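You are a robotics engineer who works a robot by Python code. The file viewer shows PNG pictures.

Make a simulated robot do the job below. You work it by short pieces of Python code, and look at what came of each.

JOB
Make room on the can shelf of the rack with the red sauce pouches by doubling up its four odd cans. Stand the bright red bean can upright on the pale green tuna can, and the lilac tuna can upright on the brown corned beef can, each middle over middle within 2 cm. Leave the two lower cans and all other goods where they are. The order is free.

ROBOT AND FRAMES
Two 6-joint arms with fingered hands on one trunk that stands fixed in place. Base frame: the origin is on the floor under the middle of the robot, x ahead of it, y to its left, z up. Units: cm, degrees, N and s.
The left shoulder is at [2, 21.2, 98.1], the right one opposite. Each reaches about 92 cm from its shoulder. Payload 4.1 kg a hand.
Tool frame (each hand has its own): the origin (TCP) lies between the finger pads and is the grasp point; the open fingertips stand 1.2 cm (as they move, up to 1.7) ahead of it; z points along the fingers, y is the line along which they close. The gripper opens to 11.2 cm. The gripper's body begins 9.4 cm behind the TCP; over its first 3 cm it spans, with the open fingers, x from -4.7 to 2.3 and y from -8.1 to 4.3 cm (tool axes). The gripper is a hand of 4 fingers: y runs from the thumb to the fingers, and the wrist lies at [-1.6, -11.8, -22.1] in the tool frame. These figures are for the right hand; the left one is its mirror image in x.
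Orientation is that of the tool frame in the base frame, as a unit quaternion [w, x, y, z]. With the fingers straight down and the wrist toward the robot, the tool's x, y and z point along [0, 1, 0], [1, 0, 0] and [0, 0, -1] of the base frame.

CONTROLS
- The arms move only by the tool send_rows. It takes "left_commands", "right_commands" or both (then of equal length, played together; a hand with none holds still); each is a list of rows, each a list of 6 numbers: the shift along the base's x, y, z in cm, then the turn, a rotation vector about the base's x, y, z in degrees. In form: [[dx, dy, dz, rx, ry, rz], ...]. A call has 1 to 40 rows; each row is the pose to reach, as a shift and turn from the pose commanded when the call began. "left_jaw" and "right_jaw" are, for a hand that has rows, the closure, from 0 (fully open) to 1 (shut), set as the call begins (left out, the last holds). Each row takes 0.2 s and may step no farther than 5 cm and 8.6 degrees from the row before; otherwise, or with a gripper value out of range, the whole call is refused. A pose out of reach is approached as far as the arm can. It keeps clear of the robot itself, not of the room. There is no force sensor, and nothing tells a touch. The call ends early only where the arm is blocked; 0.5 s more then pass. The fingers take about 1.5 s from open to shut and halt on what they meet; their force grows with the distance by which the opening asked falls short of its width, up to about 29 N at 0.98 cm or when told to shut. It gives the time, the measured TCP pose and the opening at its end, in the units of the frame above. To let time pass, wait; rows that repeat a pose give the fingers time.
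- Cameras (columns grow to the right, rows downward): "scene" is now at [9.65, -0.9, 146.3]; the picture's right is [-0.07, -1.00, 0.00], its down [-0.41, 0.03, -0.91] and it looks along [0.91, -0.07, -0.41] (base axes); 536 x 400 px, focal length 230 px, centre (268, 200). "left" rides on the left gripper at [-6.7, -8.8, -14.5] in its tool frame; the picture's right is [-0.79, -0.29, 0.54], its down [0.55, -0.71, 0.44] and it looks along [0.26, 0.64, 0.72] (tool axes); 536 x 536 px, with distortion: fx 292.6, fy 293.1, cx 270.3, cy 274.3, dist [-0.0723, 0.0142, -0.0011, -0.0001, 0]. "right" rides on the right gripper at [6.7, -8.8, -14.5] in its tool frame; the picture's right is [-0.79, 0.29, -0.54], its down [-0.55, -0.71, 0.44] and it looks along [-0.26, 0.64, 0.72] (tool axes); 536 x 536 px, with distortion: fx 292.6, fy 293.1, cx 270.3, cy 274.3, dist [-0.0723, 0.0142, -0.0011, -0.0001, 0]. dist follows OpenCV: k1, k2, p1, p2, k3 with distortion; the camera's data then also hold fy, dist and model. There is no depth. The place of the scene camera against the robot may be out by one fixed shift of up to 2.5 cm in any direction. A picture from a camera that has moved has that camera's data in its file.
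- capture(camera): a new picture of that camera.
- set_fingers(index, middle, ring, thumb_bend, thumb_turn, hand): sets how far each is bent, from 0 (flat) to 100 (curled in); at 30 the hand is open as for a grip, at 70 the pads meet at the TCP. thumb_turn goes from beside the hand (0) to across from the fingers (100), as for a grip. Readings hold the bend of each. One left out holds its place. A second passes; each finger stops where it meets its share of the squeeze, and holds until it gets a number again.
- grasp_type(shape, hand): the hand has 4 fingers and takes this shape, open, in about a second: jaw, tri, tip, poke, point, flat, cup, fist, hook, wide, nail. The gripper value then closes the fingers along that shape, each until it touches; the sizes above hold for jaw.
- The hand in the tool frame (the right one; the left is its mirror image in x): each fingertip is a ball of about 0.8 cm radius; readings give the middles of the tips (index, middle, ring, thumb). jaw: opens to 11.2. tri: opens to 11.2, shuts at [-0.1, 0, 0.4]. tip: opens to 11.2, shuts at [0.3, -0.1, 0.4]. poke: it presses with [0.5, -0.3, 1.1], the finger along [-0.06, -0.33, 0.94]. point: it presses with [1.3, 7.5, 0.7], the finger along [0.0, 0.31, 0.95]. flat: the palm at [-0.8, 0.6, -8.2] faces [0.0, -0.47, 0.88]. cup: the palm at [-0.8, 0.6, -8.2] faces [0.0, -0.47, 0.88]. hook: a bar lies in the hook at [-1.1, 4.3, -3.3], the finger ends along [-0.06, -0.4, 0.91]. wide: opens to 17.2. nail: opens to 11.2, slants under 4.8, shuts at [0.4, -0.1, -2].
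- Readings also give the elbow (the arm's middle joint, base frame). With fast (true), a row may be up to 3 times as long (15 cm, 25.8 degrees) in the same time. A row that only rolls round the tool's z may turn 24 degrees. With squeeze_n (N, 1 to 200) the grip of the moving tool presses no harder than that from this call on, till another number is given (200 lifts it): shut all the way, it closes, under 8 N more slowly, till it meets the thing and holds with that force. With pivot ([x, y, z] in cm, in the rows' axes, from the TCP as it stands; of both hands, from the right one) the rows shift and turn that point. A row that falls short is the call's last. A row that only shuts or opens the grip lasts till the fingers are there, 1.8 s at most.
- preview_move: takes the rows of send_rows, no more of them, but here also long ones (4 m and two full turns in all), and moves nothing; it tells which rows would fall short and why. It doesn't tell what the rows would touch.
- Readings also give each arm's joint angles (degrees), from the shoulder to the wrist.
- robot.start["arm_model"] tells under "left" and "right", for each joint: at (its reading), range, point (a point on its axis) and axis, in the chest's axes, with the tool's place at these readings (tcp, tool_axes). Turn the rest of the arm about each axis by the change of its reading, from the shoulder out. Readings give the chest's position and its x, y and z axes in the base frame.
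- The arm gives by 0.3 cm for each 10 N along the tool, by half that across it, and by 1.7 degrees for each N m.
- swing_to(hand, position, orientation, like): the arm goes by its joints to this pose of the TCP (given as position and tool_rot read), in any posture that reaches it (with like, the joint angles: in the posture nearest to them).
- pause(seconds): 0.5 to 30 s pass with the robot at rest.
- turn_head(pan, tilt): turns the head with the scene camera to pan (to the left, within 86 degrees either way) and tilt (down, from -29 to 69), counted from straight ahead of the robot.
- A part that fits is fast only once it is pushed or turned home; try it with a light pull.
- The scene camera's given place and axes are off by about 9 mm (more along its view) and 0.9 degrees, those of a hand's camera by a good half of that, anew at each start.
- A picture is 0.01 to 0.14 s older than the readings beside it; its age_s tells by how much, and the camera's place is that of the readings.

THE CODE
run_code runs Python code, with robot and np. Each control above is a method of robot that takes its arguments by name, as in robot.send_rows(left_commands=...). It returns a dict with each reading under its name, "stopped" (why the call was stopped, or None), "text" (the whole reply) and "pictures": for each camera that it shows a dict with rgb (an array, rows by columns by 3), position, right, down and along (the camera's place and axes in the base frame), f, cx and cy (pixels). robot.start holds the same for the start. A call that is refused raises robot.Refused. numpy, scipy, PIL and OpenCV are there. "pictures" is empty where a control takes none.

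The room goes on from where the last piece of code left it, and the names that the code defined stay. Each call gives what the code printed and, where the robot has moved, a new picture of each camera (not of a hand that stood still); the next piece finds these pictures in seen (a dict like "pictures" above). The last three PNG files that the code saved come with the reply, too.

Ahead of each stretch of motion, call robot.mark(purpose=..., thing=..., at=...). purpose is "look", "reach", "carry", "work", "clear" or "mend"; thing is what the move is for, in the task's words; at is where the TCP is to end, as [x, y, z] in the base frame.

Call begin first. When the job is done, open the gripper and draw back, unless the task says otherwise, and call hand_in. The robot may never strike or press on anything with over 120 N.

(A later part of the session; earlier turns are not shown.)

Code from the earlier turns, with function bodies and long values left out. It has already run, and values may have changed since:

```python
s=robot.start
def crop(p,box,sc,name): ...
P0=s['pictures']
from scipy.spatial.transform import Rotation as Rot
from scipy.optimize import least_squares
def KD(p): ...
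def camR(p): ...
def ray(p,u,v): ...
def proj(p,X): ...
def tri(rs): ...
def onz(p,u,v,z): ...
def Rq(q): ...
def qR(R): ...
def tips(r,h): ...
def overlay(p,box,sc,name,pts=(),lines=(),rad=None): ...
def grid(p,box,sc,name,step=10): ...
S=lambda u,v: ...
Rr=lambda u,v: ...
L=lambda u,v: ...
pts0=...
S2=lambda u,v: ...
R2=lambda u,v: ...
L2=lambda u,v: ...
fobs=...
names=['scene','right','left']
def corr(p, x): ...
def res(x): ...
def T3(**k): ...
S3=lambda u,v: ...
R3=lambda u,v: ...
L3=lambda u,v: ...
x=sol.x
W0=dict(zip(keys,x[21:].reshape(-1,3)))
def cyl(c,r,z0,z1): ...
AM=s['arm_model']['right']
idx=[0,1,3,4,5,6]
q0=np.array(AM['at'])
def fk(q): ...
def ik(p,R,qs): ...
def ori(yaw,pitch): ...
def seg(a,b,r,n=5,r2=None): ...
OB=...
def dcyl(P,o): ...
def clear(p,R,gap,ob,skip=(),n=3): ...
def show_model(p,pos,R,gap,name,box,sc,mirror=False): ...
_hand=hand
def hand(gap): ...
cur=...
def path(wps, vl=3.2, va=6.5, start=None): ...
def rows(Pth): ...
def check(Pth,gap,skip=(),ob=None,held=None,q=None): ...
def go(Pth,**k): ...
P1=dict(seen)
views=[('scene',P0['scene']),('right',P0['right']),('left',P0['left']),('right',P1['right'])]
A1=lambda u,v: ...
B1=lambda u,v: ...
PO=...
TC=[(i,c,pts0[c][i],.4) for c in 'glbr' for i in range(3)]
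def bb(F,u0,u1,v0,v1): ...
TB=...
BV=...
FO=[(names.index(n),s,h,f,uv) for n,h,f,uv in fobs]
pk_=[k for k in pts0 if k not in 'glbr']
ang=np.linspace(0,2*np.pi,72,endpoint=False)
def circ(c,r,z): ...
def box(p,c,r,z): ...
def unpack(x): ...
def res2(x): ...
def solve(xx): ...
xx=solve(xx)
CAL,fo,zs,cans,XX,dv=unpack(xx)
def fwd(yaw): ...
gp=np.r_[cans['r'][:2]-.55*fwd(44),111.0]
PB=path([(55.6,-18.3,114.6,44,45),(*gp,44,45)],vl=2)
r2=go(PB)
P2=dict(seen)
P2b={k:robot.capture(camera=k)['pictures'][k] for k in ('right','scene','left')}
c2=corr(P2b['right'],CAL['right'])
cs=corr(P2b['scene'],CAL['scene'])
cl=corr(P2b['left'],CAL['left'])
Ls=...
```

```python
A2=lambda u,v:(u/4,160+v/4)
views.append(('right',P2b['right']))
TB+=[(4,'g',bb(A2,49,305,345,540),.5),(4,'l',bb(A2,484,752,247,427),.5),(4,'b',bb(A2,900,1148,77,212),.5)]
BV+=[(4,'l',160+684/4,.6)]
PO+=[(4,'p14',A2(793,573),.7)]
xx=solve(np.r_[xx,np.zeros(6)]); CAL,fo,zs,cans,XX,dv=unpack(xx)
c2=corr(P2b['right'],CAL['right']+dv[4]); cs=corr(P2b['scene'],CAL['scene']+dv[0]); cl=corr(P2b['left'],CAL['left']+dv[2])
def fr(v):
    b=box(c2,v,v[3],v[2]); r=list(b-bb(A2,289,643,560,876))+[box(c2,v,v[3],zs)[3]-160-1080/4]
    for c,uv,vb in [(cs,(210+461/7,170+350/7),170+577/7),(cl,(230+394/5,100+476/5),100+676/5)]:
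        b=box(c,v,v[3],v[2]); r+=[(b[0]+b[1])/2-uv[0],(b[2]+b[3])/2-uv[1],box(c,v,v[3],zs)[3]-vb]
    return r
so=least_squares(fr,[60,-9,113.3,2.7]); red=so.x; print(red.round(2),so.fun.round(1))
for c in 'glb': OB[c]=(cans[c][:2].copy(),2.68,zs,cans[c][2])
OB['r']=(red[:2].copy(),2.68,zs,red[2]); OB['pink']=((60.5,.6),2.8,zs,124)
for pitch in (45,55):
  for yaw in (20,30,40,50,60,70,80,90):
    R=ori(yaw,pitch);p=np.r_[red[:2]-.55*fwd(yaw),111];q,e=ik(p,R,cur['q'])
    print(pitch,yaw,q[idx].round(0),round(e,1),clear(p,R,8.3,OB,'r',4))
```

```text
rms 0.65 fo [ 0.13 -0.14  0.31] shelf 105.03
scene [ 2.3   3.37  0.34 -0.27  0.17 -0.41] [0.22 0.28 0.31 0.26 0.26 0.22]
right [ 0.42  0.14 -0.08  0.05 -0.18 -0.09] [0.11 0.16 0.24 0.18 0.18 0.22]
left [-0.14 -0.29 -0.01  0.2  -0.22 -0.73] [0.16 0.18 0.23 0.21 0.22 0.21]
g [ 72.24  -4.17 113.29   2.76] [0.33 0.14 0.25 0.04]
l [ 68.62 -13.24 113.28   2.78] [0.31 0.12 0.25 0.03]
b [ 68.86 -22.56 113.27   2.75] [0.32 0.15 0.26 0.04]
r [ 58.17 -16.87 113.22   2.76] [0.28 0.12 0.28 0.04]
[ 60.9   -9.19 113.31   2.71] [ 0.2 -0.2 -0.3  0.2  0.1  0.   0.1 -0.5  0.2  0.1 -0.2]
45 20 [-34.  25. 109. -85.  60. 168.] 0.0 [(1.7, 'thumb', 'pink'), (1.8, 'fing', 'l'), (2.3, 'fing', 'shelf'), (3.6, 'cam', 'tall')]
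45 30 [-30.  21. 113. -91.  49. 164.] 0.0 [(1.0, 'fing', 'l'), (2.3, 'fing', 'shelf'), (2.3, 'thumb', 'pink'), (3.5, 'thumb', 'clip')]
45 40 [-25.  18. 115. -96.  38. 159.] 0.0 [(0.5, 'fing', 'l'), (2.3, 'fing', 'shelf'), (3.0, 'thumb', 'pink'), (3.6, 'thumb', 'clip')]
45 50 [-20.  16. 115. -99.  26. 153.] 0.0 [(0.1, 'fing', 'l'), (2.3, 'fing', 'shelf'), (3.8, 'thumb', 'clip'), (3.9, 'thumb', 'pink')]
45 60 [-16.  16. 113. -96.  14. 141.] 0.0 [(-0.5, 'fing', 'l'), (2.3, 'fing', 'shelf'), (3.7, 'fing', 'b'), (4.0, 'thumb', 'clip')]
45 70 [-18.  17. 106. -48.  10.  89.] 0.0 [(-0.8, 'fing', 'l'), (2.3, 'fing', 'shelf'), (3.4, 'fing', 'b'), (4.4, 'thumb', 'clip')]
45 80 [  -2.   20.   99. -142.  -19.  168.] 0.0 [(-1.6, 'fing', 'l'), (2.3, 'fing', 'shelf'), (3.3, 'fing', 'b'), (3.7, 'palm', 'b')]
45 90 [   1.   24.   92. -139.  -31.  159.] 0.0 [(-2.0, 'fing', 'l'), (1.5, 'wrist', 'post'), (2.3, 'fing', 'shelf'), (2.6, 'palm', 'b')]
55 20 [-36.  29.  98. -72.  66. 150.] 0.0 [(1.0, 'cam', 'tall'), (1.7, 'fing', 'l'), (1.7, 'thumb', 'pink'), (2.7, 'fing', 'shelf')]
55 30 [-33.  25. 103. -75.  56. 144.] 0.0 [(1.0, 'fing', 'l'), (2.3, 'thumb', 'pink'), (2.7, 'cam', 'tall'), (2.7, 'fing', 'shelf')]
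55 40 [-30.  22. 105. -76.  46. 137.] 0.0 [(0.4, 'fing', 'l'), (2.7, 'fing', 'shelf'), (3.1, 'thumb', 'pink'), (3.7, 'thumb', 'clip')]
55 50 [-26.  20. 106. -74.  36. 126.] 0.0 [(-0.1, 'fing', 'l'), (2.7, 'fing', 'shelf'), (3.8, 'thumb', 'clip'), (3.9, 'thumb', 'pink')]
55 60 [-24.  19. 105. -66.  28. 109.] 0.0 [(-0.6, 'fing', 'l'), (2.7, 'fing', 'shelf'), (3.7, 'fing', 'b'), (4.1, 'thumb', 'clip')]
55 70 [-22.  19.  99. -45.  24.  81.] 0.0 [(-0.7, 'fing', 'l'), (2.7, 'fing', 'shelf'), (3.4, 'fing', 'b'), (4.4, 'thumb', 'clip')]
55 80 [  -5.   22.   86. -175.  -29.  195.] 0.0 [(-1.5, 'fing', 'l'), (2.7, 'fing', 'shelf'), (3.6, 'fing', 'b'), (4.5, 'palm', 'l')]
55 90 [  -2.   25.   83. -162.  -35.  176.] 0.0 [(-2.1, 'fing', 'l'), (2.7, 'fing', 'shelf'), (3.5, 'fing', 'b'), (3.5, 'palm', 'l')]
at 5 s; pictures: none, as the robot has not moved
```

```python
def hand(gap):
    H=_hand(gap); H['cam']=np.array([[6.85,-9.2,-14.9,2.0],[7,-9.9,-15.7,2.0],[6.3,-10.3,-17.5,1.0]])
    H['fing']=H['fing'][:20]
    H['ring']=np.array(seg([-2.75,-2,-4.3],[-3.1,1.7,-2.4],.9,r2=1.15)+seg([-3.1,1.7,-2.4],[-3.3,3.3,-7.8],1.15,r2=1.4))
    return H
gp=np.r_[red[:2]-.55*fwd(26),111.0]
PB=path([(54.8,-14.8,112,35,46),(55.3,-11.9,112.3,27,47),(*gp,26,47)],vl=2.2)
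q=check(PB,8.4)
print(robot.preview_move(right_commands=rows(PB))['text'])
gq=np.r_[cans['g'][:2]-.55*fwd(70),121]
PC=path([(60.6,-9.5,116,30,47),(63,-9,121,44,47),(68,-7,121.8,62,47),(*gq,70,47)],start=PB[-1]); q=check(PC,5.3,skip='r',held=5.95,q=q)
```

```text
[ 56.8 -16.9 111.2  42.4  45.2] [ -16.    8.  124. -101.   29.  156.] 0.0 [(4.1, 'fing', 'shelf'), (4.5, 'thumb', 'r')] fa 15.5 
[ 55.4 -16.  111.7  39.1  45.5] [-21.   7. 125. -97.  35. 157.] 0.0 [(4.5, 'fing', 'shelf'), (5.0, 'ring', 'shelf')] fa 18.0 
[ 54.8 -14.5 112.1  34.   46.1] [-27.   9. 124. -91.  44. 159.] 0.0 [(4.9, 'fing', 'shelf'), (5.0, 'thumb', 'r')] fa 20.7 
[ 55.2 -12.3 112.3  27.6  46.9] [-33.  13. 120. -85.  54. 162.] 0.0 [(3.4, 'thumb', 'clip'), (3.7, 'fing', 'r')] fa 17.9 
[ 56.  -11.  112.2  26.5  47. ] [-35.  16. 117. -84.  56. 162.] 0.0 [(2.3, 'fing', 'r'), (2.5, 'thumb', 'clip')] fa 16.3 
[ 57.7 -10.  111.8  26.1  47. ] [-34.  19. 114. -84.  56. 162.] 0.0 [(1.1, 'fing', 'r'), (2.7, 'thumb', 'clip')] fa 14.3 
[ 59.4  -9.5 111.3  26.   47. ] [-33.  22. 111. -85.  55. 162.] 0.0 [(1.1, 'fing', 'r'), (1.7, 'ring', 'r')] fa 12.5 
[ 60.4  -9.4 111.   26.   47. ] [-32.  23. 110. -85.  55. 162.] 0.0 [(0.9, 'ring', 'r'), (1.3, 'fing', 'l')] fa 11.6 
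every row is in reach
right fingertips at the last pose, as now bent (base frame): [[63.8, -13.6, 111.3], [62.3, -14.4, 109.9], [54.9, -9.6, 112.4], [58.1, -4.2, 110.8]]
[ 60.4  -9.5 112.2  26.5  47. ] [-33.  23. 108. -83.  55. 159.] 0.0 [(2.1, 'fing', 'l'), (3.2, 'thumb', 'pink')] fa 11.7 (np.float64(3.7), 'l')
[ 60.5  -9.5 114.5  28.3  47. ] [-34.  22. 105. -80.  55. 153.] 0.0 [(2.4, 'fing', 'l'), (3.3, 'thumb', 'pink')] fa 12.0 (np.float64(3.6), 'l')
[ 60.8  -9.5 117.3  32.2  47. ] [-34.  20. 100. -76.  53. 144.] 0.0 [(3.3, 'thumb', 'pink'), (3.7, 'fing', 'l')] fa 12.4 (np.float64(3.3), 'l')
[ 62.   -9.2 120.   38.9  47. ] [-33.  20.  94. -70.  48. 130.] 0.0 [(3.2, 'thumb', 'pink'), (4.8, 'thumb', 'tall')] fa 12.7 (np.float64(2.4), 'l')
[ 63.4  -8.9 121.1  45.7  47. ] [-31.  21.  88. -63.  43. 117.] 0.0 [(3.1, 'thumb', 'pink'), (4.7, 'thumb', 'tall')] fa 12.7 (np.float64(1.9), 'l')
[ 65.   -8.3 121.5  52.3  47. ] [-29.  24.  81. -53.  40. 103.] 0.0 [(3.1, 'thumb', 'pink'), (4.6, 'thumb', 'tall')] fa 12.5 (np.float64(2.3), 'l')
[ 66.8  -7.5 121.8  58.7  47. ] [-28.  28.  71. -41.  40.  86.] 0.0 [(3.1, 'thumb', 'pink'), (4.7, 'cam', 'tall')] fa 11.8 (np.float64(2.5), 'g')
[ 69.   -6.5 121.7  64.5  47. ] [-26.  34.  58. -28.  43.  70.] 0.0 [(3.3, 'thumb', 'pink'), (4.3, 'cam', 'tall')] fa 10.2 (np.float64(2.5), 'g')
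[ 71.   -5.3 121.3  68.2  47. ] [-25.  41.  44. -20.  49.  59.] 0.0 [(3.7, 'thumb', 'pink'), (3.9, 'cam', 'tall')] fa 9.9 (np.float64(2.0), 'g')
[ 72.1  -4.7 121.   70.   47. ] [-25.  46.  33. -17.  54.  54.] 0.0 [(3.1, 'fing', 'wall'), (3.8, 'cam', 'tall')] fa 9.9 (np.float64(1.8), 'g')
at 5 s; pictures: scene
```

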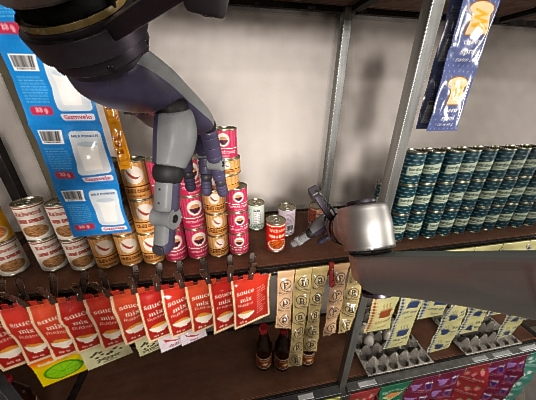

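```python
robot.mark(purpose='mend',thing='bright red bean can',at=gp.round(1).tolist())
PB=path([(54.8,-14.8,112,35,46),(55.3,-12.2,112.3,27,47),(*gp,26,47)],vl=2.2)
r3=go(PB,right_jaw=0.26)
def look(cam,name,box_,sc,objs,r=None,rad=.8):
    p=robot.capture(camera=cam)['pictures'][cam]; c=corr(p,CAL[cam]); Ls=[]
    for o in objs: Ls+=cyl(*o)
    overlay(c,box_,sc,name,lines=Ls,pts=tips(r,'right') if r else (),rad=rad); return p
objs=[(cans[c],2.7,zs,cans[c][2]) for c in 'glb']+[(red,2.7,zs,red[2])]
P3=look('right','a.png',(60,140,400,480),3,objs,r3)
_=look('scene','b.png',(210,170,360,290),7,objs,r3)
```

```text
stopped None t 7.4 pos [60.41, -9.52, 110.89] err [ 0.01 -0.09 -0.11] rot err [-0.18  0.06  0.29] gap 8.46 [-32.5, 23.2, 0.0, 109.5, -84.9, 54.6, 161.2]
[[1.09, 4.9, 0.51], [-1.11, 4.88, 0.41], [-2.77, -2.07, -4.48], [0.01, -4.95, 0.4]] [40.0, 40.0, 94.0, 40.0, 99.0]
at 7 s; pictures: scene, right, a.png, b.png
```

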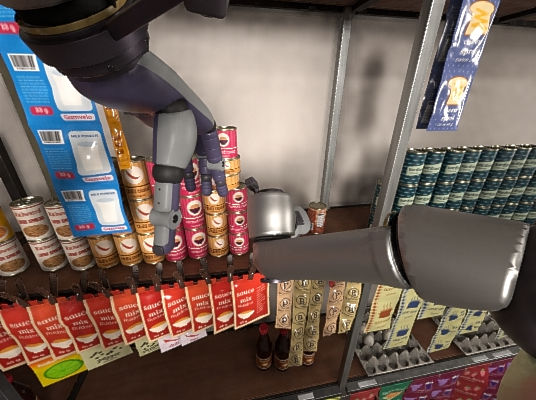

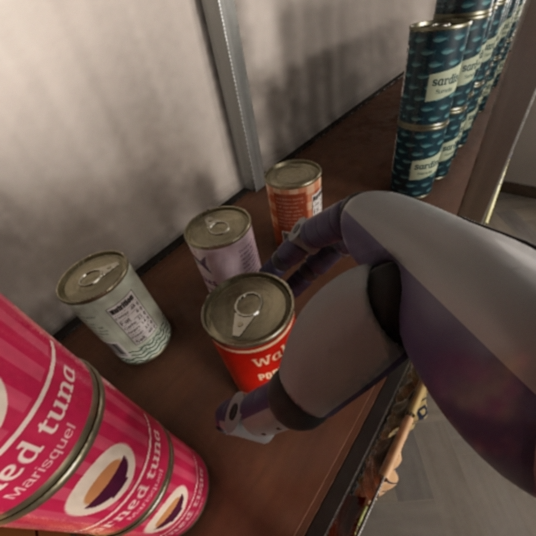

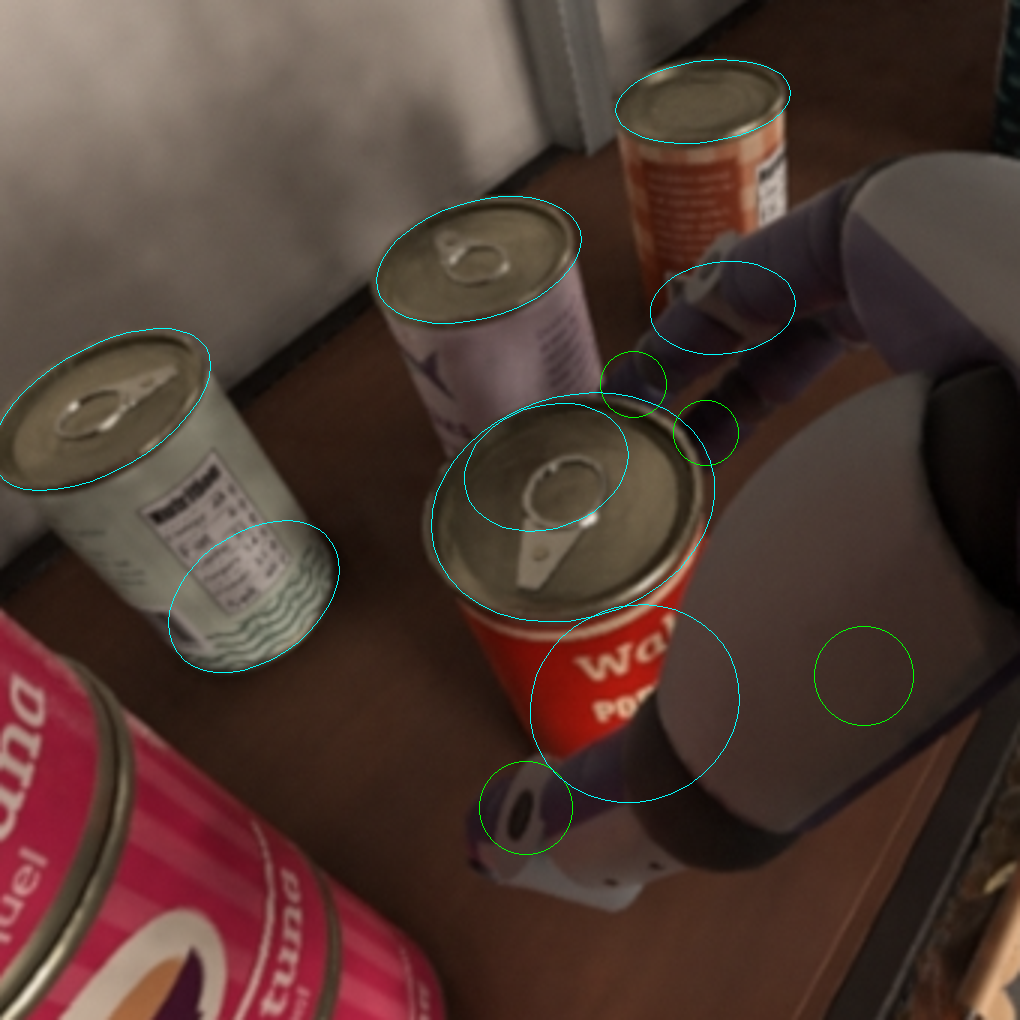

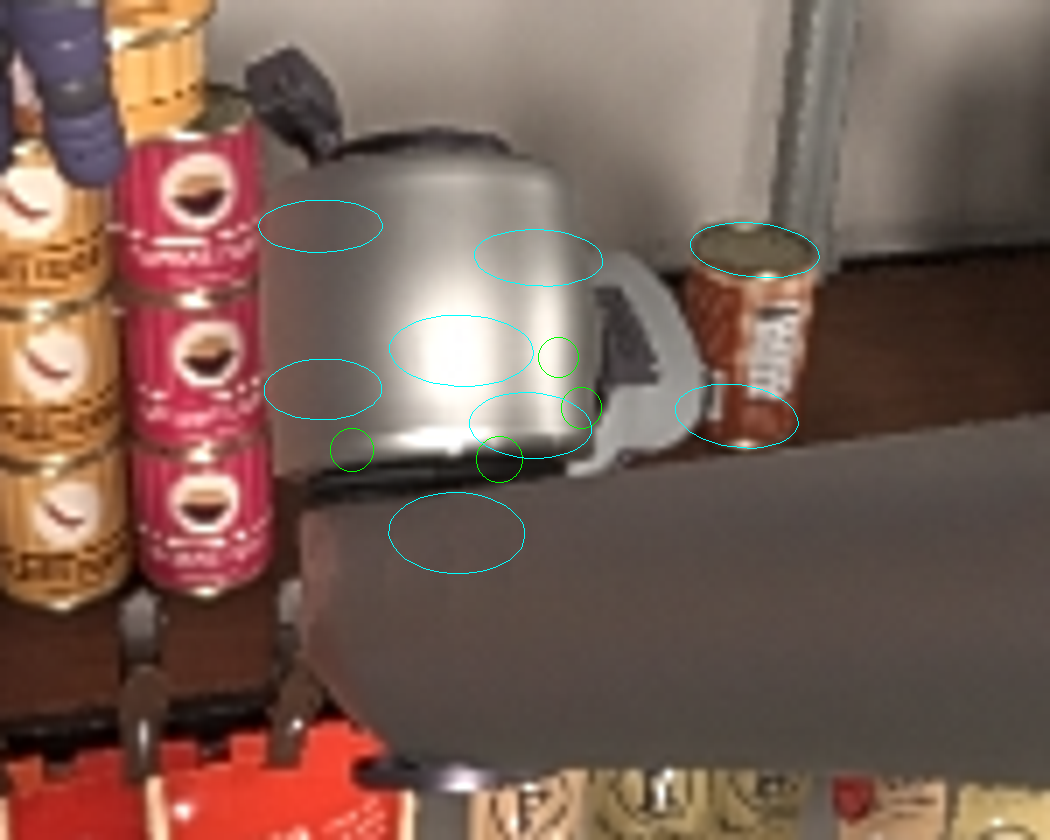

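```python
robot.mark(purpose='reach',thing='bright red bean can',at=gp.round(1).tolist())
r4=go(np.array([np.r_[cur['p'],cur['yp']]]),right_jaw=1.0,squeeze_n=16)
P4=look('right','a.png',(150,220,350,440),5,objs,r4)
q=np.array(r4['right_joint angles']); J=fk(q)[2]
def axis6(q):
    R=np.eye(3)
    for i in (0,1,3,4):
        a=np.array(AM['axis'][i]);a/=np.linalg.norm(a);R=R@Rot.from_rotvec(a*np.radians(q[i]-q0[i])).as_matrix()
    return R@np.array(AM['axis'][5])
a6=axis6(q);print(J.round(1),a6)
p=robot.capture(camera='scene')['pictures']['scene']
overlay(corr(p,CAL['scene']),(200,140,536,360),4,'b.png',pts=[J[5],J[5]+a6*5,J[5]-a6*5,J[5]+a6*9,J[5]-a6*9,J[4],J[3]],rad=1)
p=robot.capture(camera='left')['pictures']['left']
overlay(corr(p,CAL['left']),(0,0,536,536),2,'c.png',pts=[J[5],J[5]+a6*5,J[5]-a6*5,J[5]+a6*9,J[5]-a6*9,J[4],J[3]],rad=1)
```

```text
stopped None t 9.7 pos [60.39, -9.53, 110.9] err [-0.01 -0.1  -0.1 ] rot err [-0.11 -0.04  0.17] gap 4.56 [-32.5, 23.1, 0.0, 109.6, -85.0, 54.6, 161.4]
[[0.88, 3.06, 0.41], [-1.1, 2.84, 0.38], [-2.68, -2.41, -5.46], [-0.01, -3.25, 0.29]] [54.0, 56.0, 99.0, 54.0, 100.0]
[[  2.1 -15.7  83.1]
 [  2.1 -21.2  98.2]
 [  5.8 -22.5 108.7]
 [ 17.2 -23.4 132.3]
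 [ 24.8 -17.6 130.8]
 [ 40.5  -6.  126.1]
 [ 45.8  -8.1 122.1]] [-0.61659681 -0.02089427 -0.78700283]
at 10 s; pictures: scene, right, a.png, b.png, c.png
```

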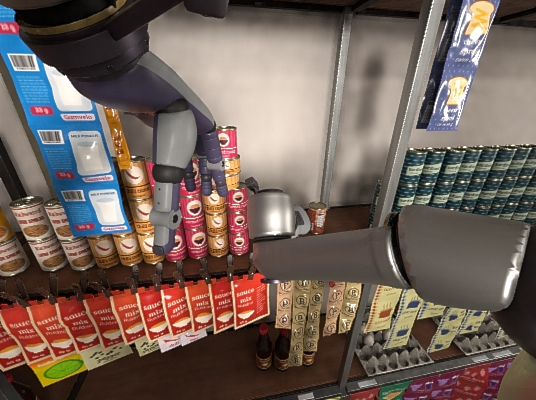

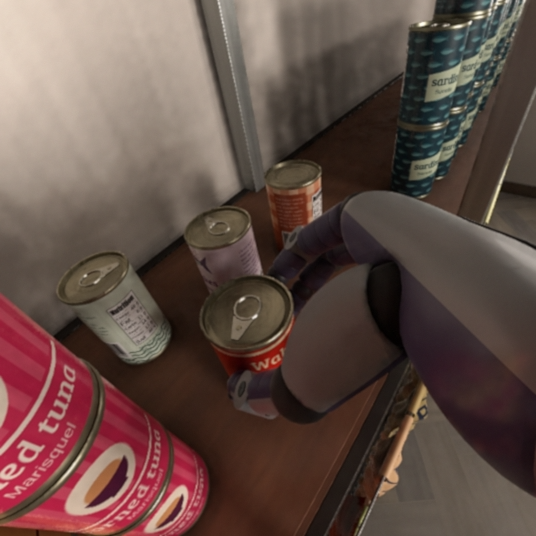

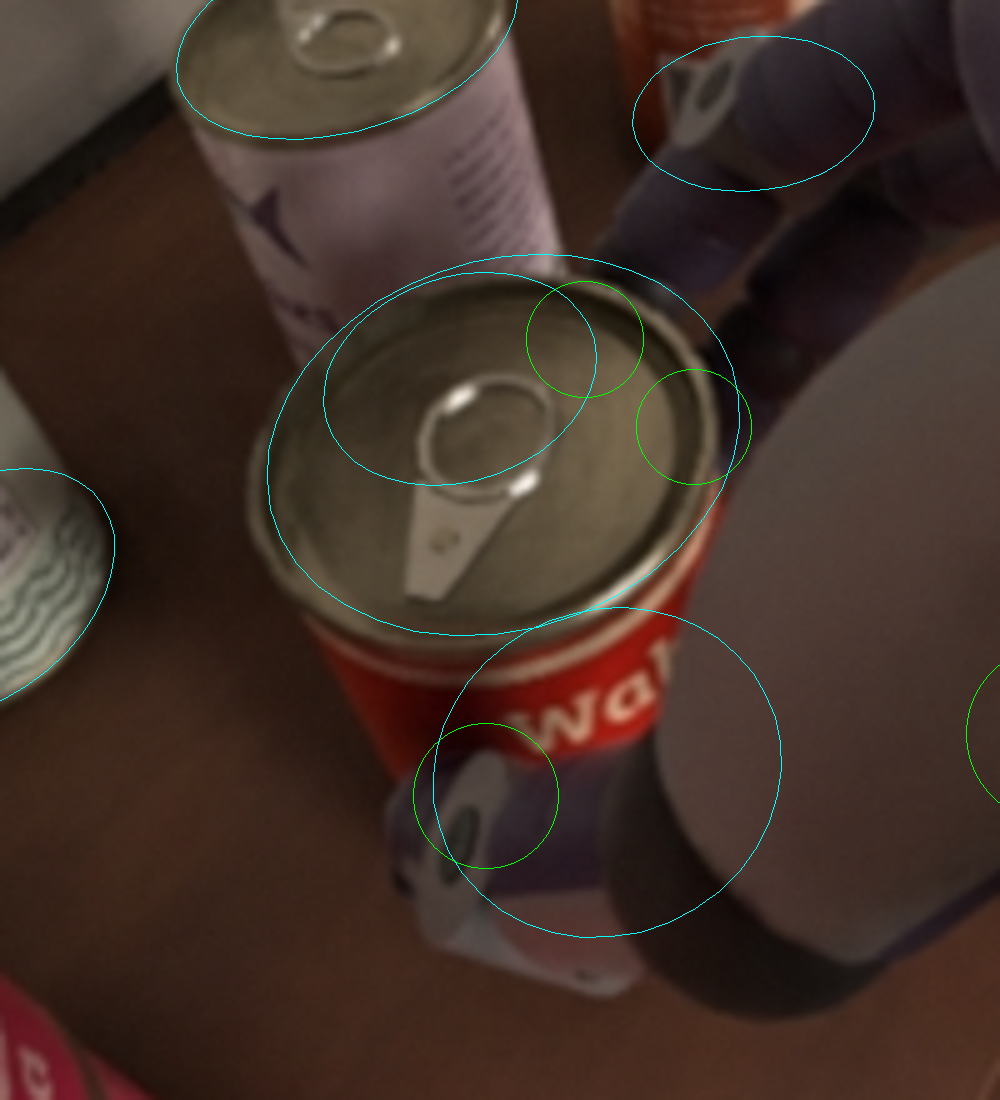

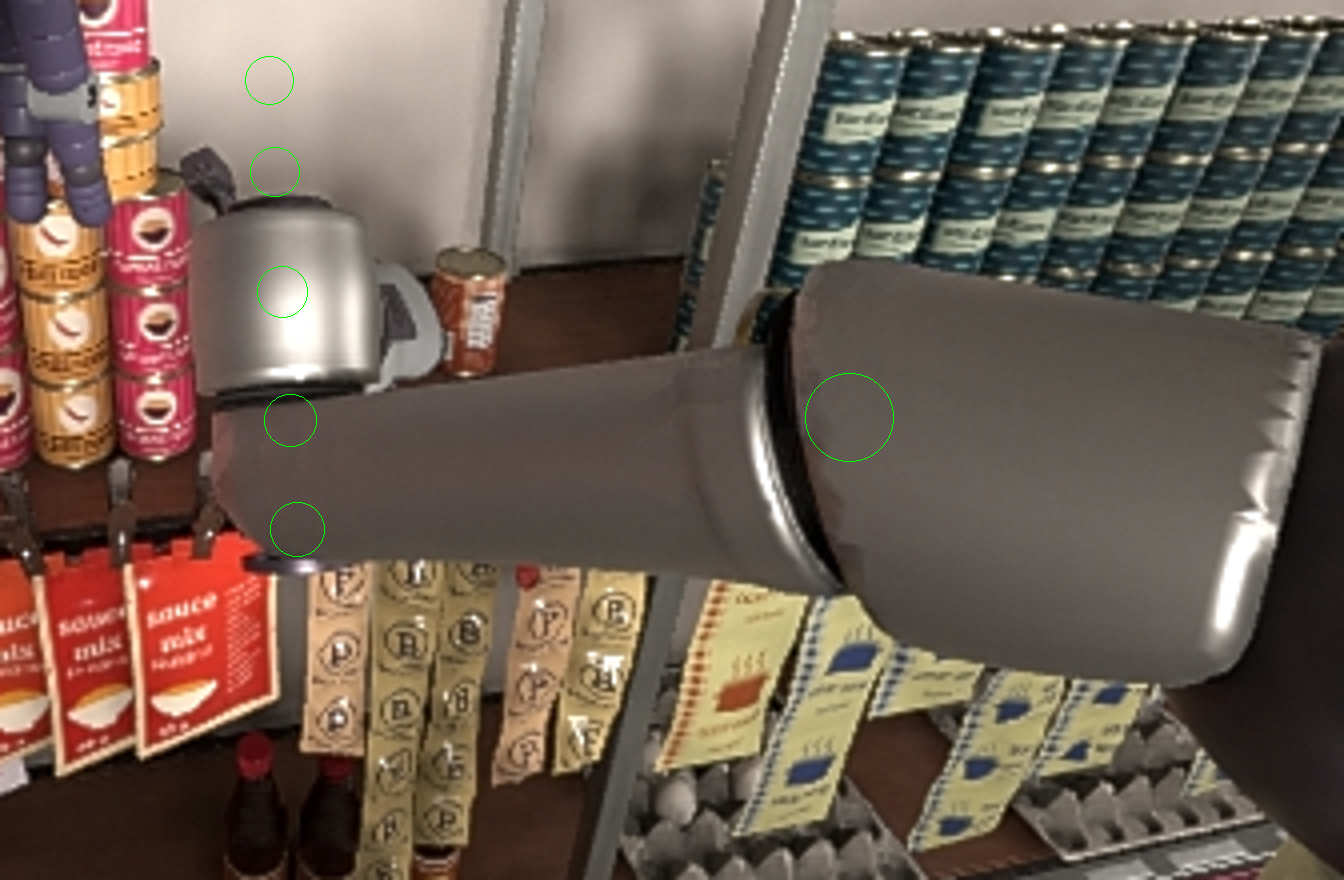

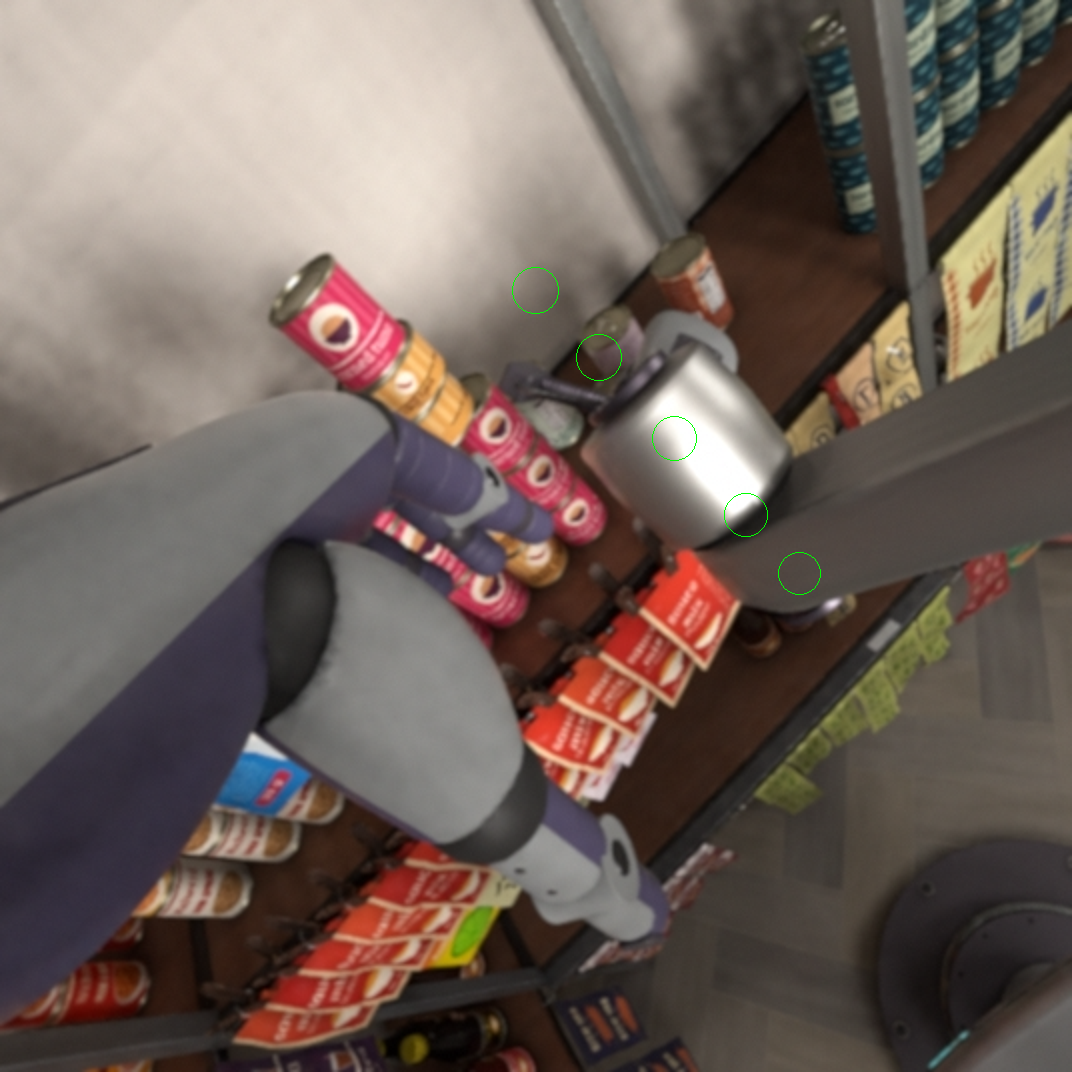

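```python
A3=lambda u,v:(60+u/3,140+v/3); A4=lambda u,v:(150+u/5,220+v/5)
views.append(('right',P3))
TB+=[(5,'l',bb(A3,371,580,199,329),.6),(5,'b',bb(A3,614,790,59,147),.6)]
TB+=[(5,'g',np.array([np.nan,A3(211,0)[0],A3(0,330)[1],A3(0,494)[1]]),.6)]
BV+=[(5,'g',140+672/3,.6)]
xx=solve(np.r_[xx,np.zeros(6)]); CAL,fo,zs,cans,XX,dv=unpack(xx)
c4=corr(P4,CAL['right']+dv[5])
so=least_squares(lambda v:np.r_[box(c4,v,v[3],v[2])-bb(A4,248,722,268,652),(v[2]-113.28)/.1,(v[3]-2.72)/.05],red); print(so.x.round(2),so.fun.round(1))
Rh=Rq(r4['right_tool_rot']); top_t=Rh.inv().apply(so.x[:3]-r4['right_position']); up_t=Rh.inv().apply([0,0,1]); print(top_t,up_t)
off=so.x[:2]-np.array(r4['right_position'][:2]); print('fwd,left',off@fwd(26),off@fwd(116))
def check(Pth,gap,skip=(),ob=None,held=None,q=None):
    ob=ob or OB; q=cur['q'] if q is None else q
    for a in Pth:
        R=ori(*a[3:]);q,e=ik(a[:3],R,q); J=fk(q)[2]; a6=axis6(q)
        Sp=np.array(seg(J[5]-a6*1.5,J[5]+a6*8.5,4.4)+seg(J[5]+a6*7,J[4],4.0,n=8,r2=5)+seg(J[4],J[3],5.5))
        dp=min((round(float((dcyl(Sp[:,:3],ob[k])-Sp[:,3]).min()),1),k) for k in ob)
        ex=''
        if held is not None:
            dd=[]
            for k,o in ob.items():
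                if k in skip: continue
                dr=np.linalg.norm(a[:2]+.5*fwd(a[3])-o[0])-o[1]-2.7; dz=a[2]-held-o[3]
                dd.append((round(float(max(dr,dz)),1),k))
            ex=min(dd)
        print(a.round(1),q[idx].round(0),round(e,1),clear(a[:3],R,gap,ob,skip,2),'arm',dp,ex)
    return q
for c in 'glb': OB[c]=(cans[c][:2].copy(),2.7,zs,cans[c][2])
hc=cans['g'][2]-zs
def tcp_for(c,yaw,pitch,z_top): return np.r_[c[:2],z_top]-ori(yaw,pitch).apply(top_t)
gq=tcp_for(cans['g'],69,47,cans['g'][2]+hc); print(gq,hc)
PC=path([(60.6,-9.5,116,29,47),(62.8,-9,120.8,43,47),(68,-7,121.6,61,47),(gq[0],gq[1],gq[2]+1.4,69,47)],vl=2.8,va=5.5); q=check(PC,5.0,skip='r',held=5.9)
print(robot.preview_move(right_commands=rows(PC))['text'])
```

```text
rms 0.65 fo [ 0.11 -0.1   0.34] shelf 104.89
scene [ 2.29  3.37  0.35 -0.29  0.19 -0.41] [0.22 0.28 0.31 0.26 0.25 0.21]
right [ 0.43  0.11 -0.02  0.02 -0.15 -0.12] [0.11 0.16 0.2  0.17 0.18 0.21]
left [-0.15 -0.3   0.02  0.19 -0.19 -0.72] [0.16 0.18 0.23 0.2  0.21 0.2 ]
g [ 72.44  -4.18 113.15   2.76] [0.22 0.13 0.21 0.03]
l [ 68.78 -13.27 113.14   2.79] [0.19 0.11 0.21 0.03]
b [ 68.95 -22.62 113.19   2.75] [0.2  0.12 0.21 0.03]
r [ 58.28 -16.92 113.11   2.77] [0.2  0.1  0.24 0.04]
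[ 60.96  -9.   113.27   2.7 ] [-0.   0.  -0.3  0.2 -0.1 -0.3]
[ 2.1618169  -0.21923225 -1.22157871] [ 0.68180845  0.00207097 -0.73152782]
fwd,left 0.7478666192538498 0.22639850452145552
[ 72.37185469  -4.95474264 119.0457649 ] 8.26314874275873
[ 60.4  -9.5 112.   26.2  47. ] [-33.  23. 108. -83.  55. 159.] 0.0 [(2.3, 'fing', 'l'), (3.3, 'thumb', 'pink')] arm (11.9, 'tall') (3.5, 'l')
[ 60.5  -9.5 114.   27.2  47. ] [-34.  22. 105. -81.  55. 155.] 0.0 [(2.5, 'fing', 'l'), (3.3, 'thumb', 'pink')] arm (12.1, 'tall') (3.4, 'l')
[ 60.6  -9.5 116.3  29.4  47. ] [-34.  21. 102. -78.  55. 148.] 0.0 [(3.4, 'thumb', 'pink'), (3.7, 'fing', 'l')] arm (12.6, 'tall') (3.3, 'l')
[ 61.2  -9.4 118.5  33.7  47. ] [-34.  20.  98. -74.  52. 140.] 0.0 [(3.4, 'thumb', 'pink'), (4.5, 'fing', 'l')] arm (13.0, 'tall') (2.9, 'l')
[ 62.2  -9.2 120.3  39.6  47. ] [-32.  21.  93. -69.  48. 129.] 0.0 [(3.3, 'thumb', 'pink'), (4.7, 'thumb', 'tall')] arm (13.5, 'tall') (2.3, 'l')
[ 63.2  -8.9 121.   45.   47. ] [-31.  21.  89. -64.  44. 119.] 0.0 [(3.2, 'thumb', 'pink'), (4.7, 'thumb', 'tall')] arm (13.7, 'tall') (1.9, 'l')
[ 64.5  -8.4 121.3  50.2  47. ] [-30.  23.  84. -57.  41. 108.] 0.0 [(3.1, 'thumb', 'pink'), (4.6, 'thumb', 'tall')] arm (13.3, 'tall') (2.2, 'l')
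[ 66.   -7.8 121.5  55.4  47. ] [-28.  26.  77. -48.  39.  95.] 0.0 [(3.1, 'thumb', 'pink'), (4.6, 'thumb', 'tall')] arm (11.6, 'tall') (2.5, 'g')
[ 67.7  -7.1 121.6  60.3  47. ] [-27.  30.  67. -37.  40.  82.] 0.0 [(3.2, 'thumb', 'pink'), (4.4, 'cam', 'tall')] arm (9.5, 'tall') (2.5, 'g')
[ 69.7  -6.2 121.3  64.7  47. ] [-26.  36.  55. -27.  44.  69.] 0.0 [(3.5, 'thumb', 'pink'), (4.0, 'cam', 'tall')] arm (7.2, 'tall') (2.3, 'g')
[ 71.5  -5.4 120.8  67.6  47. ] [-25.  41.  44. -21.  48.  60.] 0.0 [(3.9, 'cam', 'tall'), (3.9, 'fing', 'wall')] arm (5.5, 'tall') (1.7, 'g')
[ 72.4  -5.  120.4  69.   47. ] [-24.  45.  36. -18.  52.  56.] 0.0 [(2.9, 'fing', 'wall'), (3.9, 'cam', 'tall')] arm (4.7, 'tall') (1.4, 'g')
every row is in reach
right fingertips at the last pose, as now bent (base frame): [[75.5, -5.0, 120.7], [74.8, -6.3, 119.4], [68.0, -9.3, 122.6], [69.3, -3.4, 120.2]]
at 10 s; pictures: scene
```

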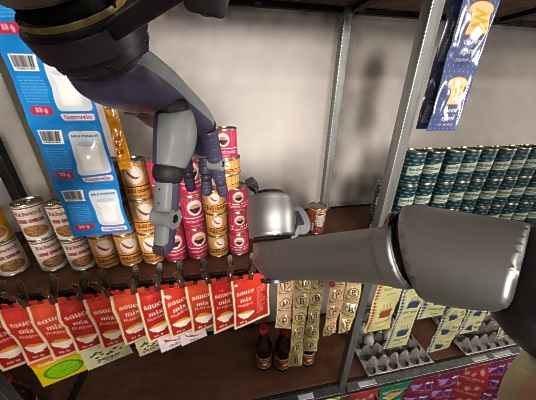

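```python
robot.mark(purpose='carry',thing='bright red bean can',at=[72.4,-5.0,119.1])
r5=go(PC)
def held(r): return Rq(r['right_tool_rot']).apply(top_t)+r['right_position']
ht=held(r5); print(ht)
objs=[(cans[c],2.72,zs,cans[c][2]) for c in 'glb']+[(ht,2.7,ht[2]-8.3,ht[2])]
P5=look('right','a.png',(150,220,350,440),5,objs,r5)
P5s=look('scene','b.png',(210,130,340,260),8,objs)
P5l=look('left','c.png',(190,110,340,260),7,objs)
```

```text
stopped None t 12.7 pos [72.28, -4.86, 120.47] err [-0.09  0.09  0.02] rot err [-0.01 -0.17  0.09] gap 4.52 [-24.5, 45.3, 0.0, 36.1, -18.2, 51.8, 56.1]
[[0.88, 3.06, 0.41], [-1.1, 2.84, 0.38], [-2.8, -2.34, -6.31], [-0.01, -3.25, 0.29]] [54.0, 56.0, 100.0, 54.0, 100.0]
[ 72.33506398  -4.08265852 122.8378002 ]
at 13 s; pictures: scene, right, a.png, b.png, c.png
```

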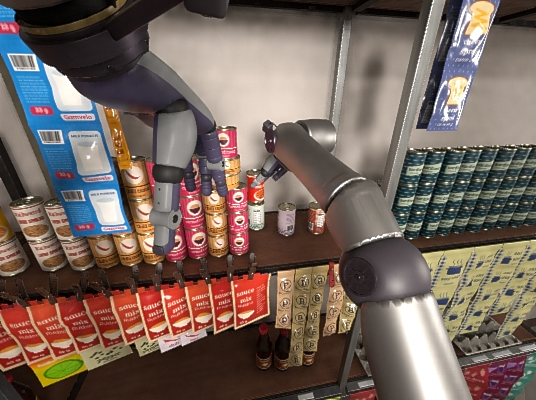

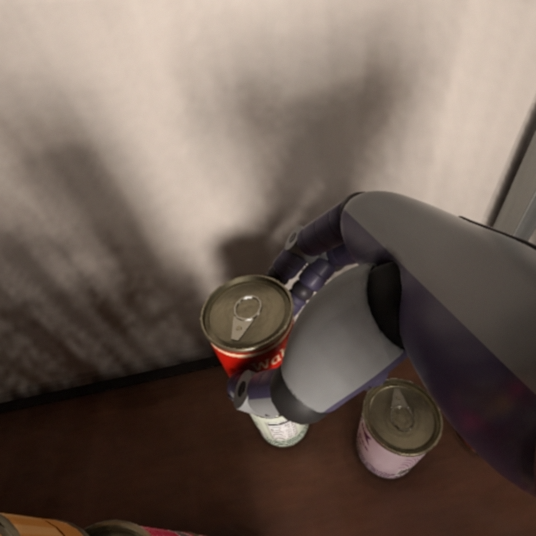

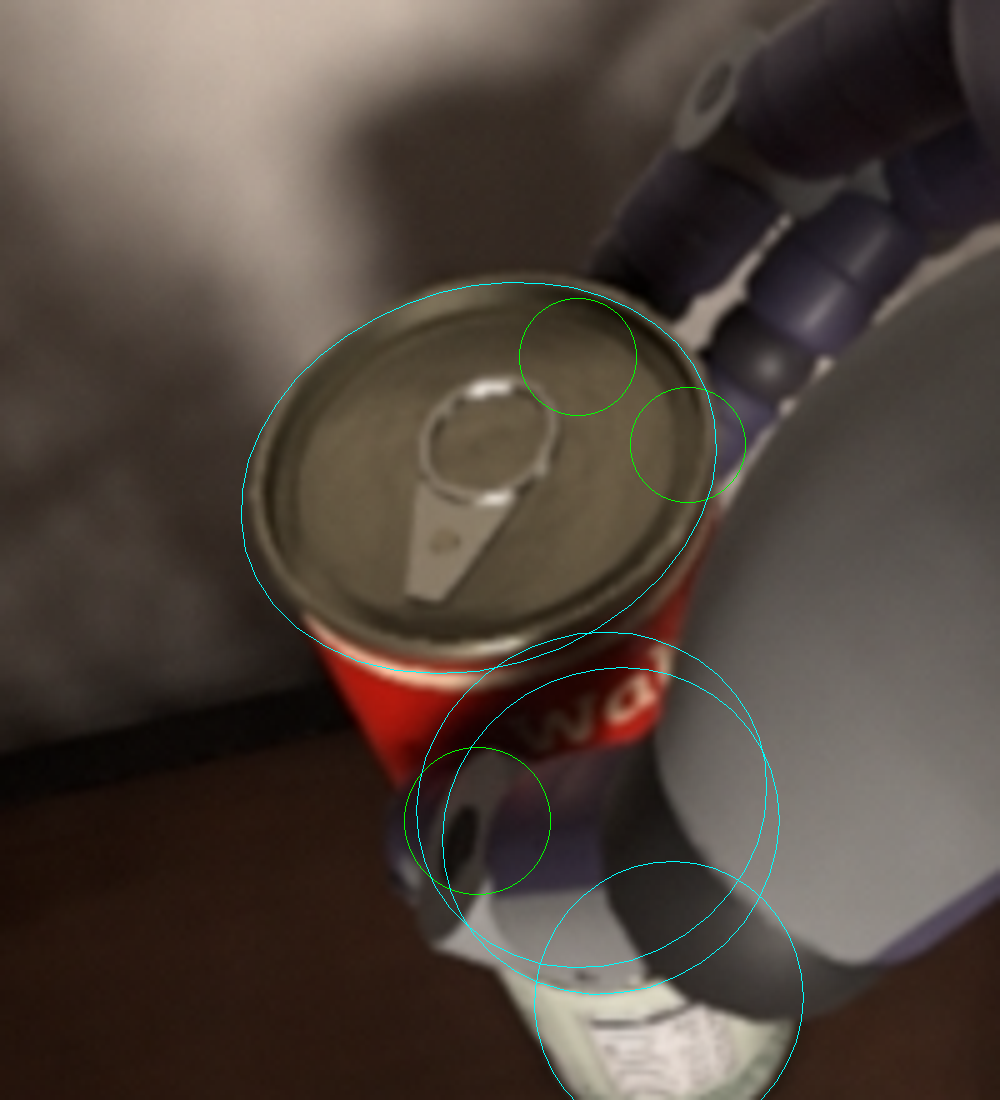

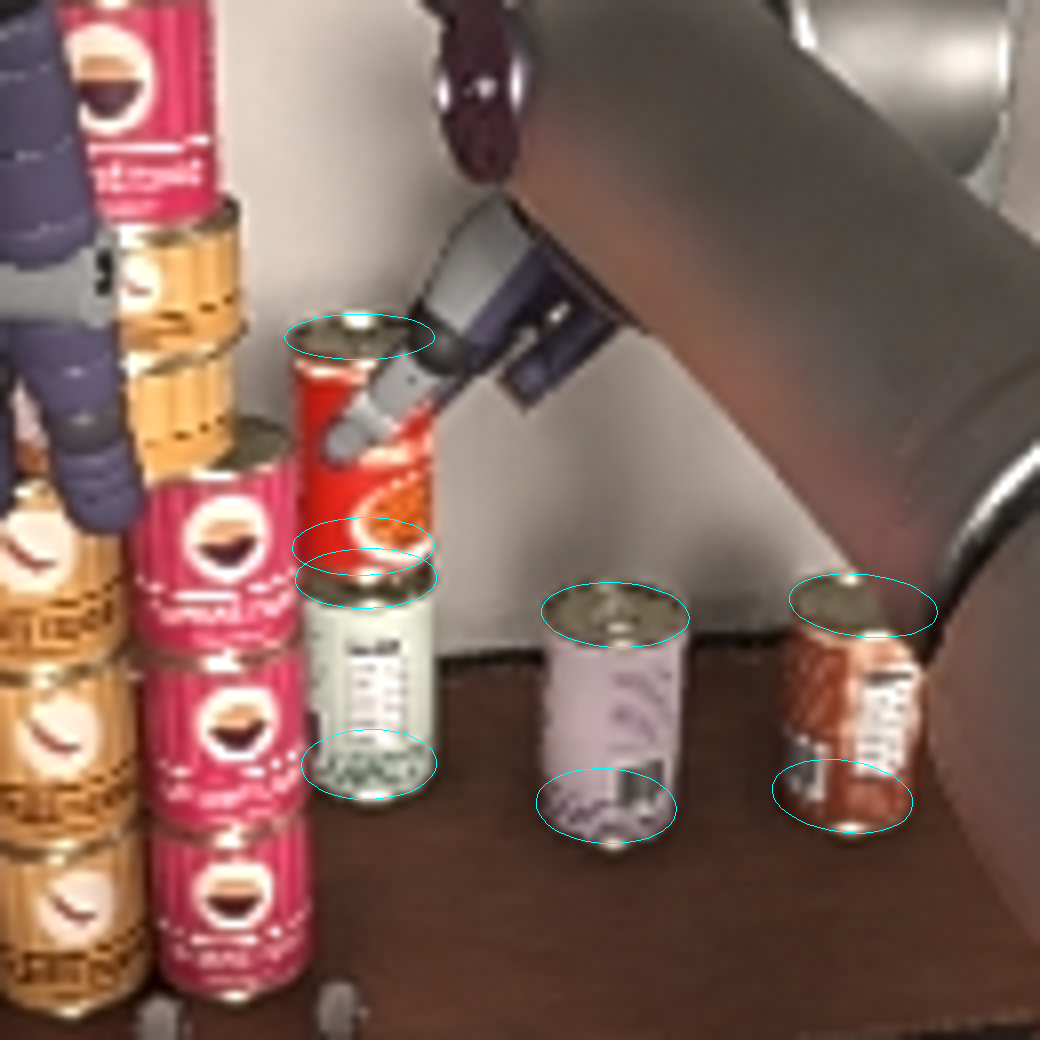

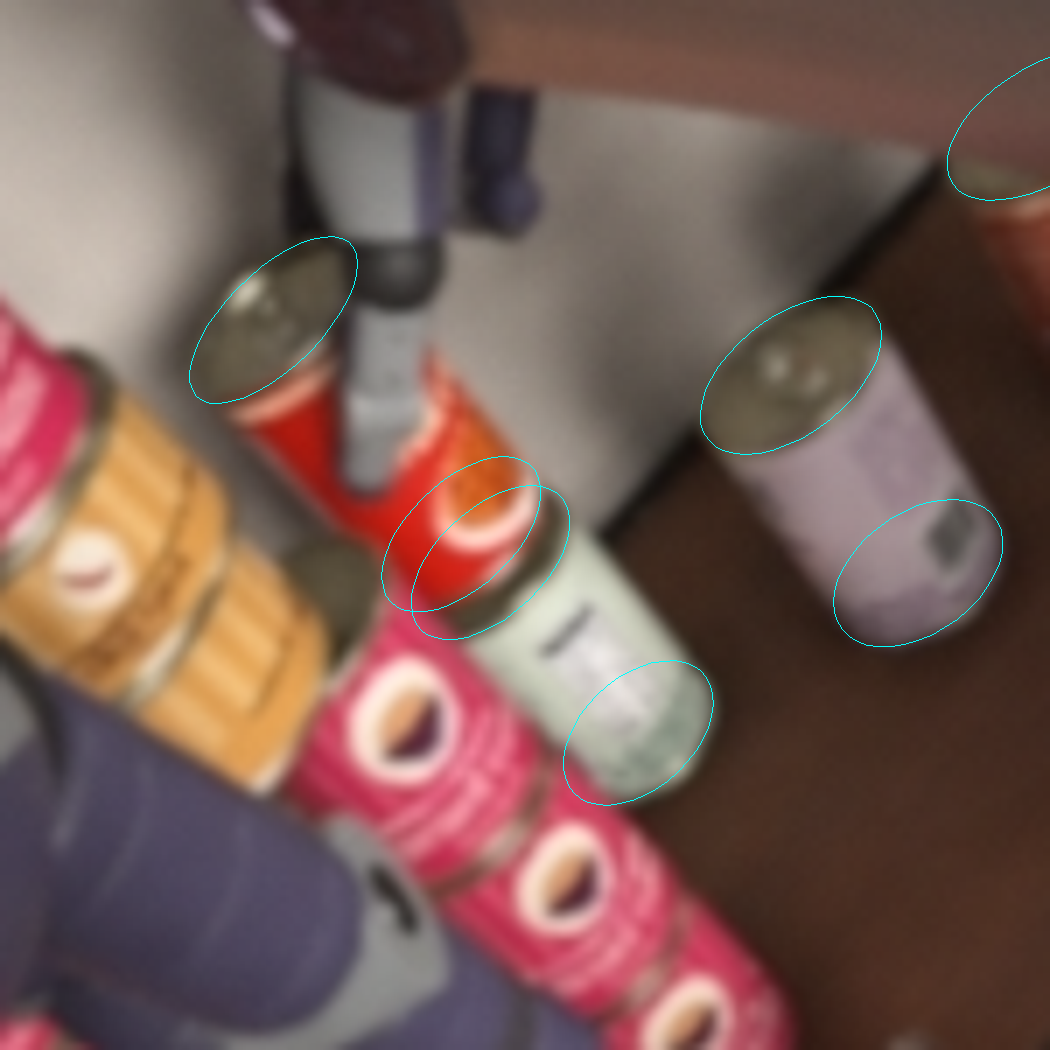

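```python
print(dv.round(2))
overlay(corr(P5,CAL['right']),(230,350,470,500),5,'a.png',lines=sum([cyl(*o) for o in objs],[]))
grid(P5,(230,350,470,500),5,'b.png')
```

```text
[[ 0.    0.    0.   -0.01  0.01 -0.01]
 [ 0.    0.01 -0.03 -0.   -0.1   0.17]
 [-0.01 -0.01  0.    0.01 -0.01 -0.03]
 [-0.01  0.02  0.06  0.    0.07 -0.2 ]
 [ 0.   -0.01  0.02  0.01  0.01 -0.  ]
 [ 0.01 -0.02 -0.04 -0.   -0.01 -0.01]]
at 13 s; pictures: a.png, b.png
```

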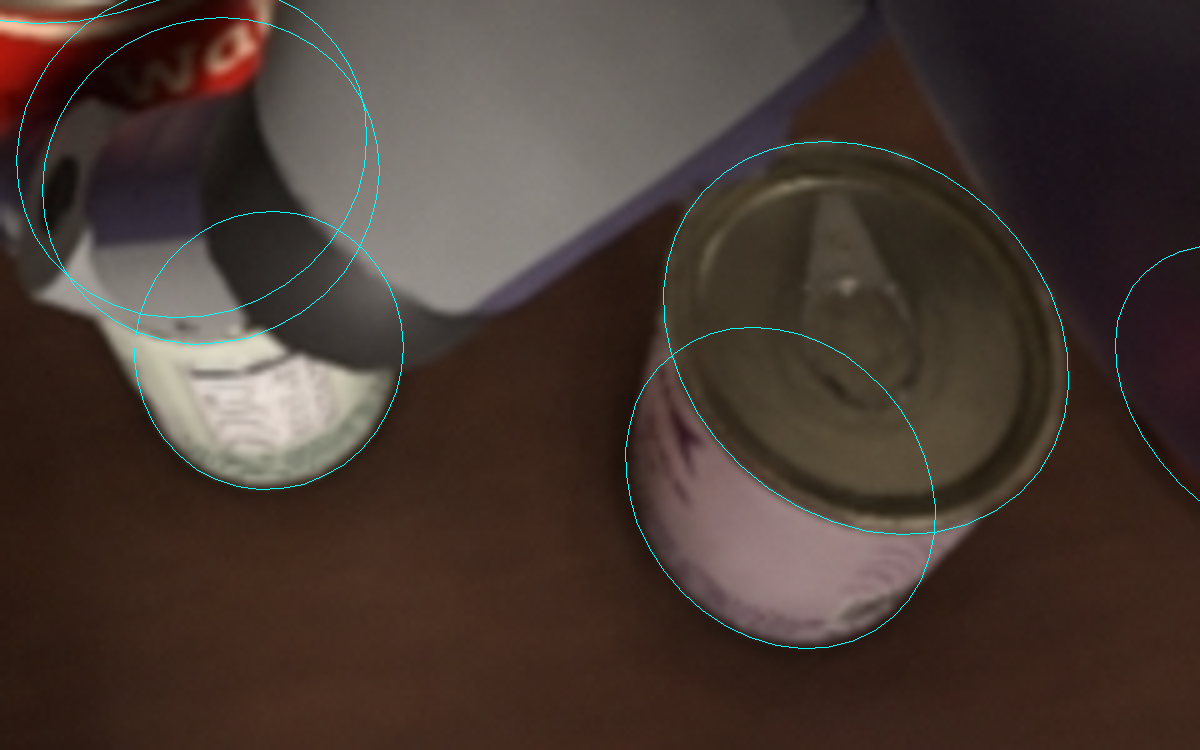

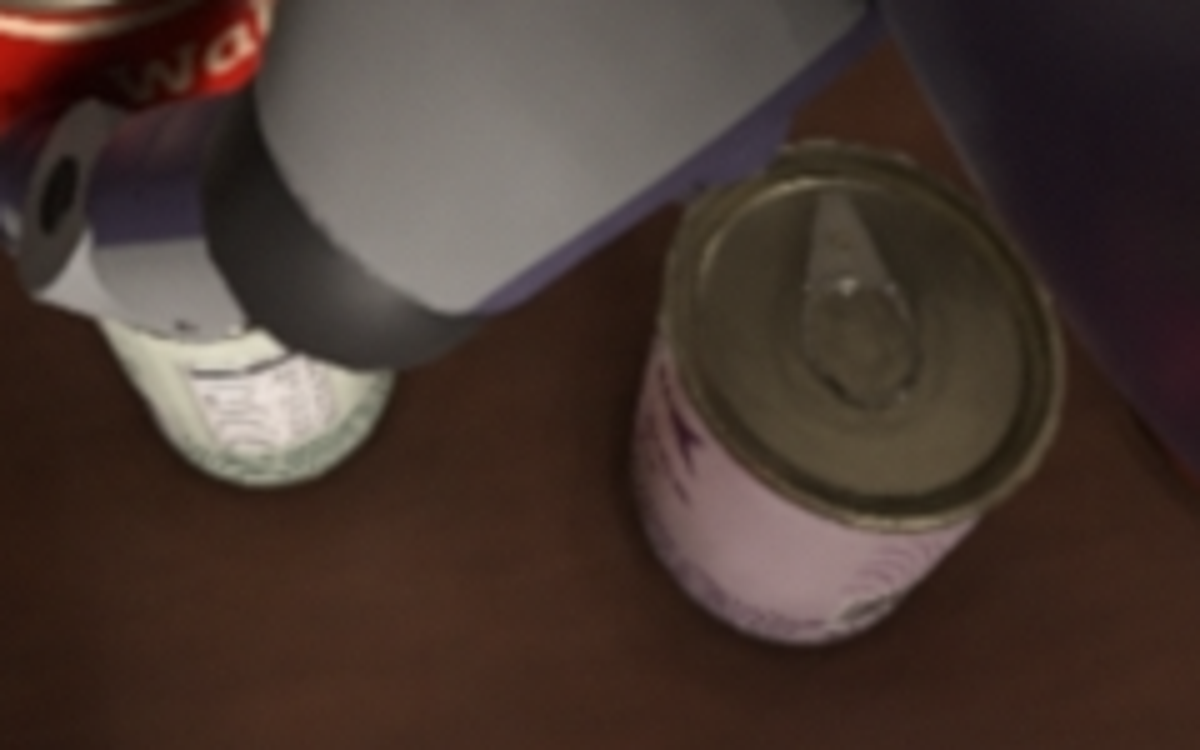

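```python
c5=corr(P5,CAL['right'])
so=least_squares(lambda v:np.r_[box(c5,v,v[3],v[2])-bb(A4,249,721,270,656),(v[2]-122.75)/.1,(v[3]-2.72)/.05],np.r_[ht,2.7]); print(so.x.round(2),so.fun.round(1))
d=cans['g'][:2]-so.x[:2]; print(d, cur['p'], P5['position'], Rq(r5['right_tool_rot']).apply([6.7,-8.8,-14.5])+r5['right_position'])
print(P4['position'], Rq(r4['right_tool_rot']).apply([6.7,-8.8,-14.5])+r4['right_position'])
```

```text
[ 72.6   -4.14 122.75   2.72] [-0.1  0.1  0.1 -0.1  0.   0. ]
[-0.16817203 -0.03903499] [ 72.37185469  -4.95474264 120.4457649 ] [ 62.18  -6.29 135.62] [ 62.23393712  -6.37739016 135.6144428 ]
[ 52.    -3.5  126.01] [ 52.02071544  -3.80295449 126.05704541]
at 13 s; pictures: none, as the robot has not moved
```

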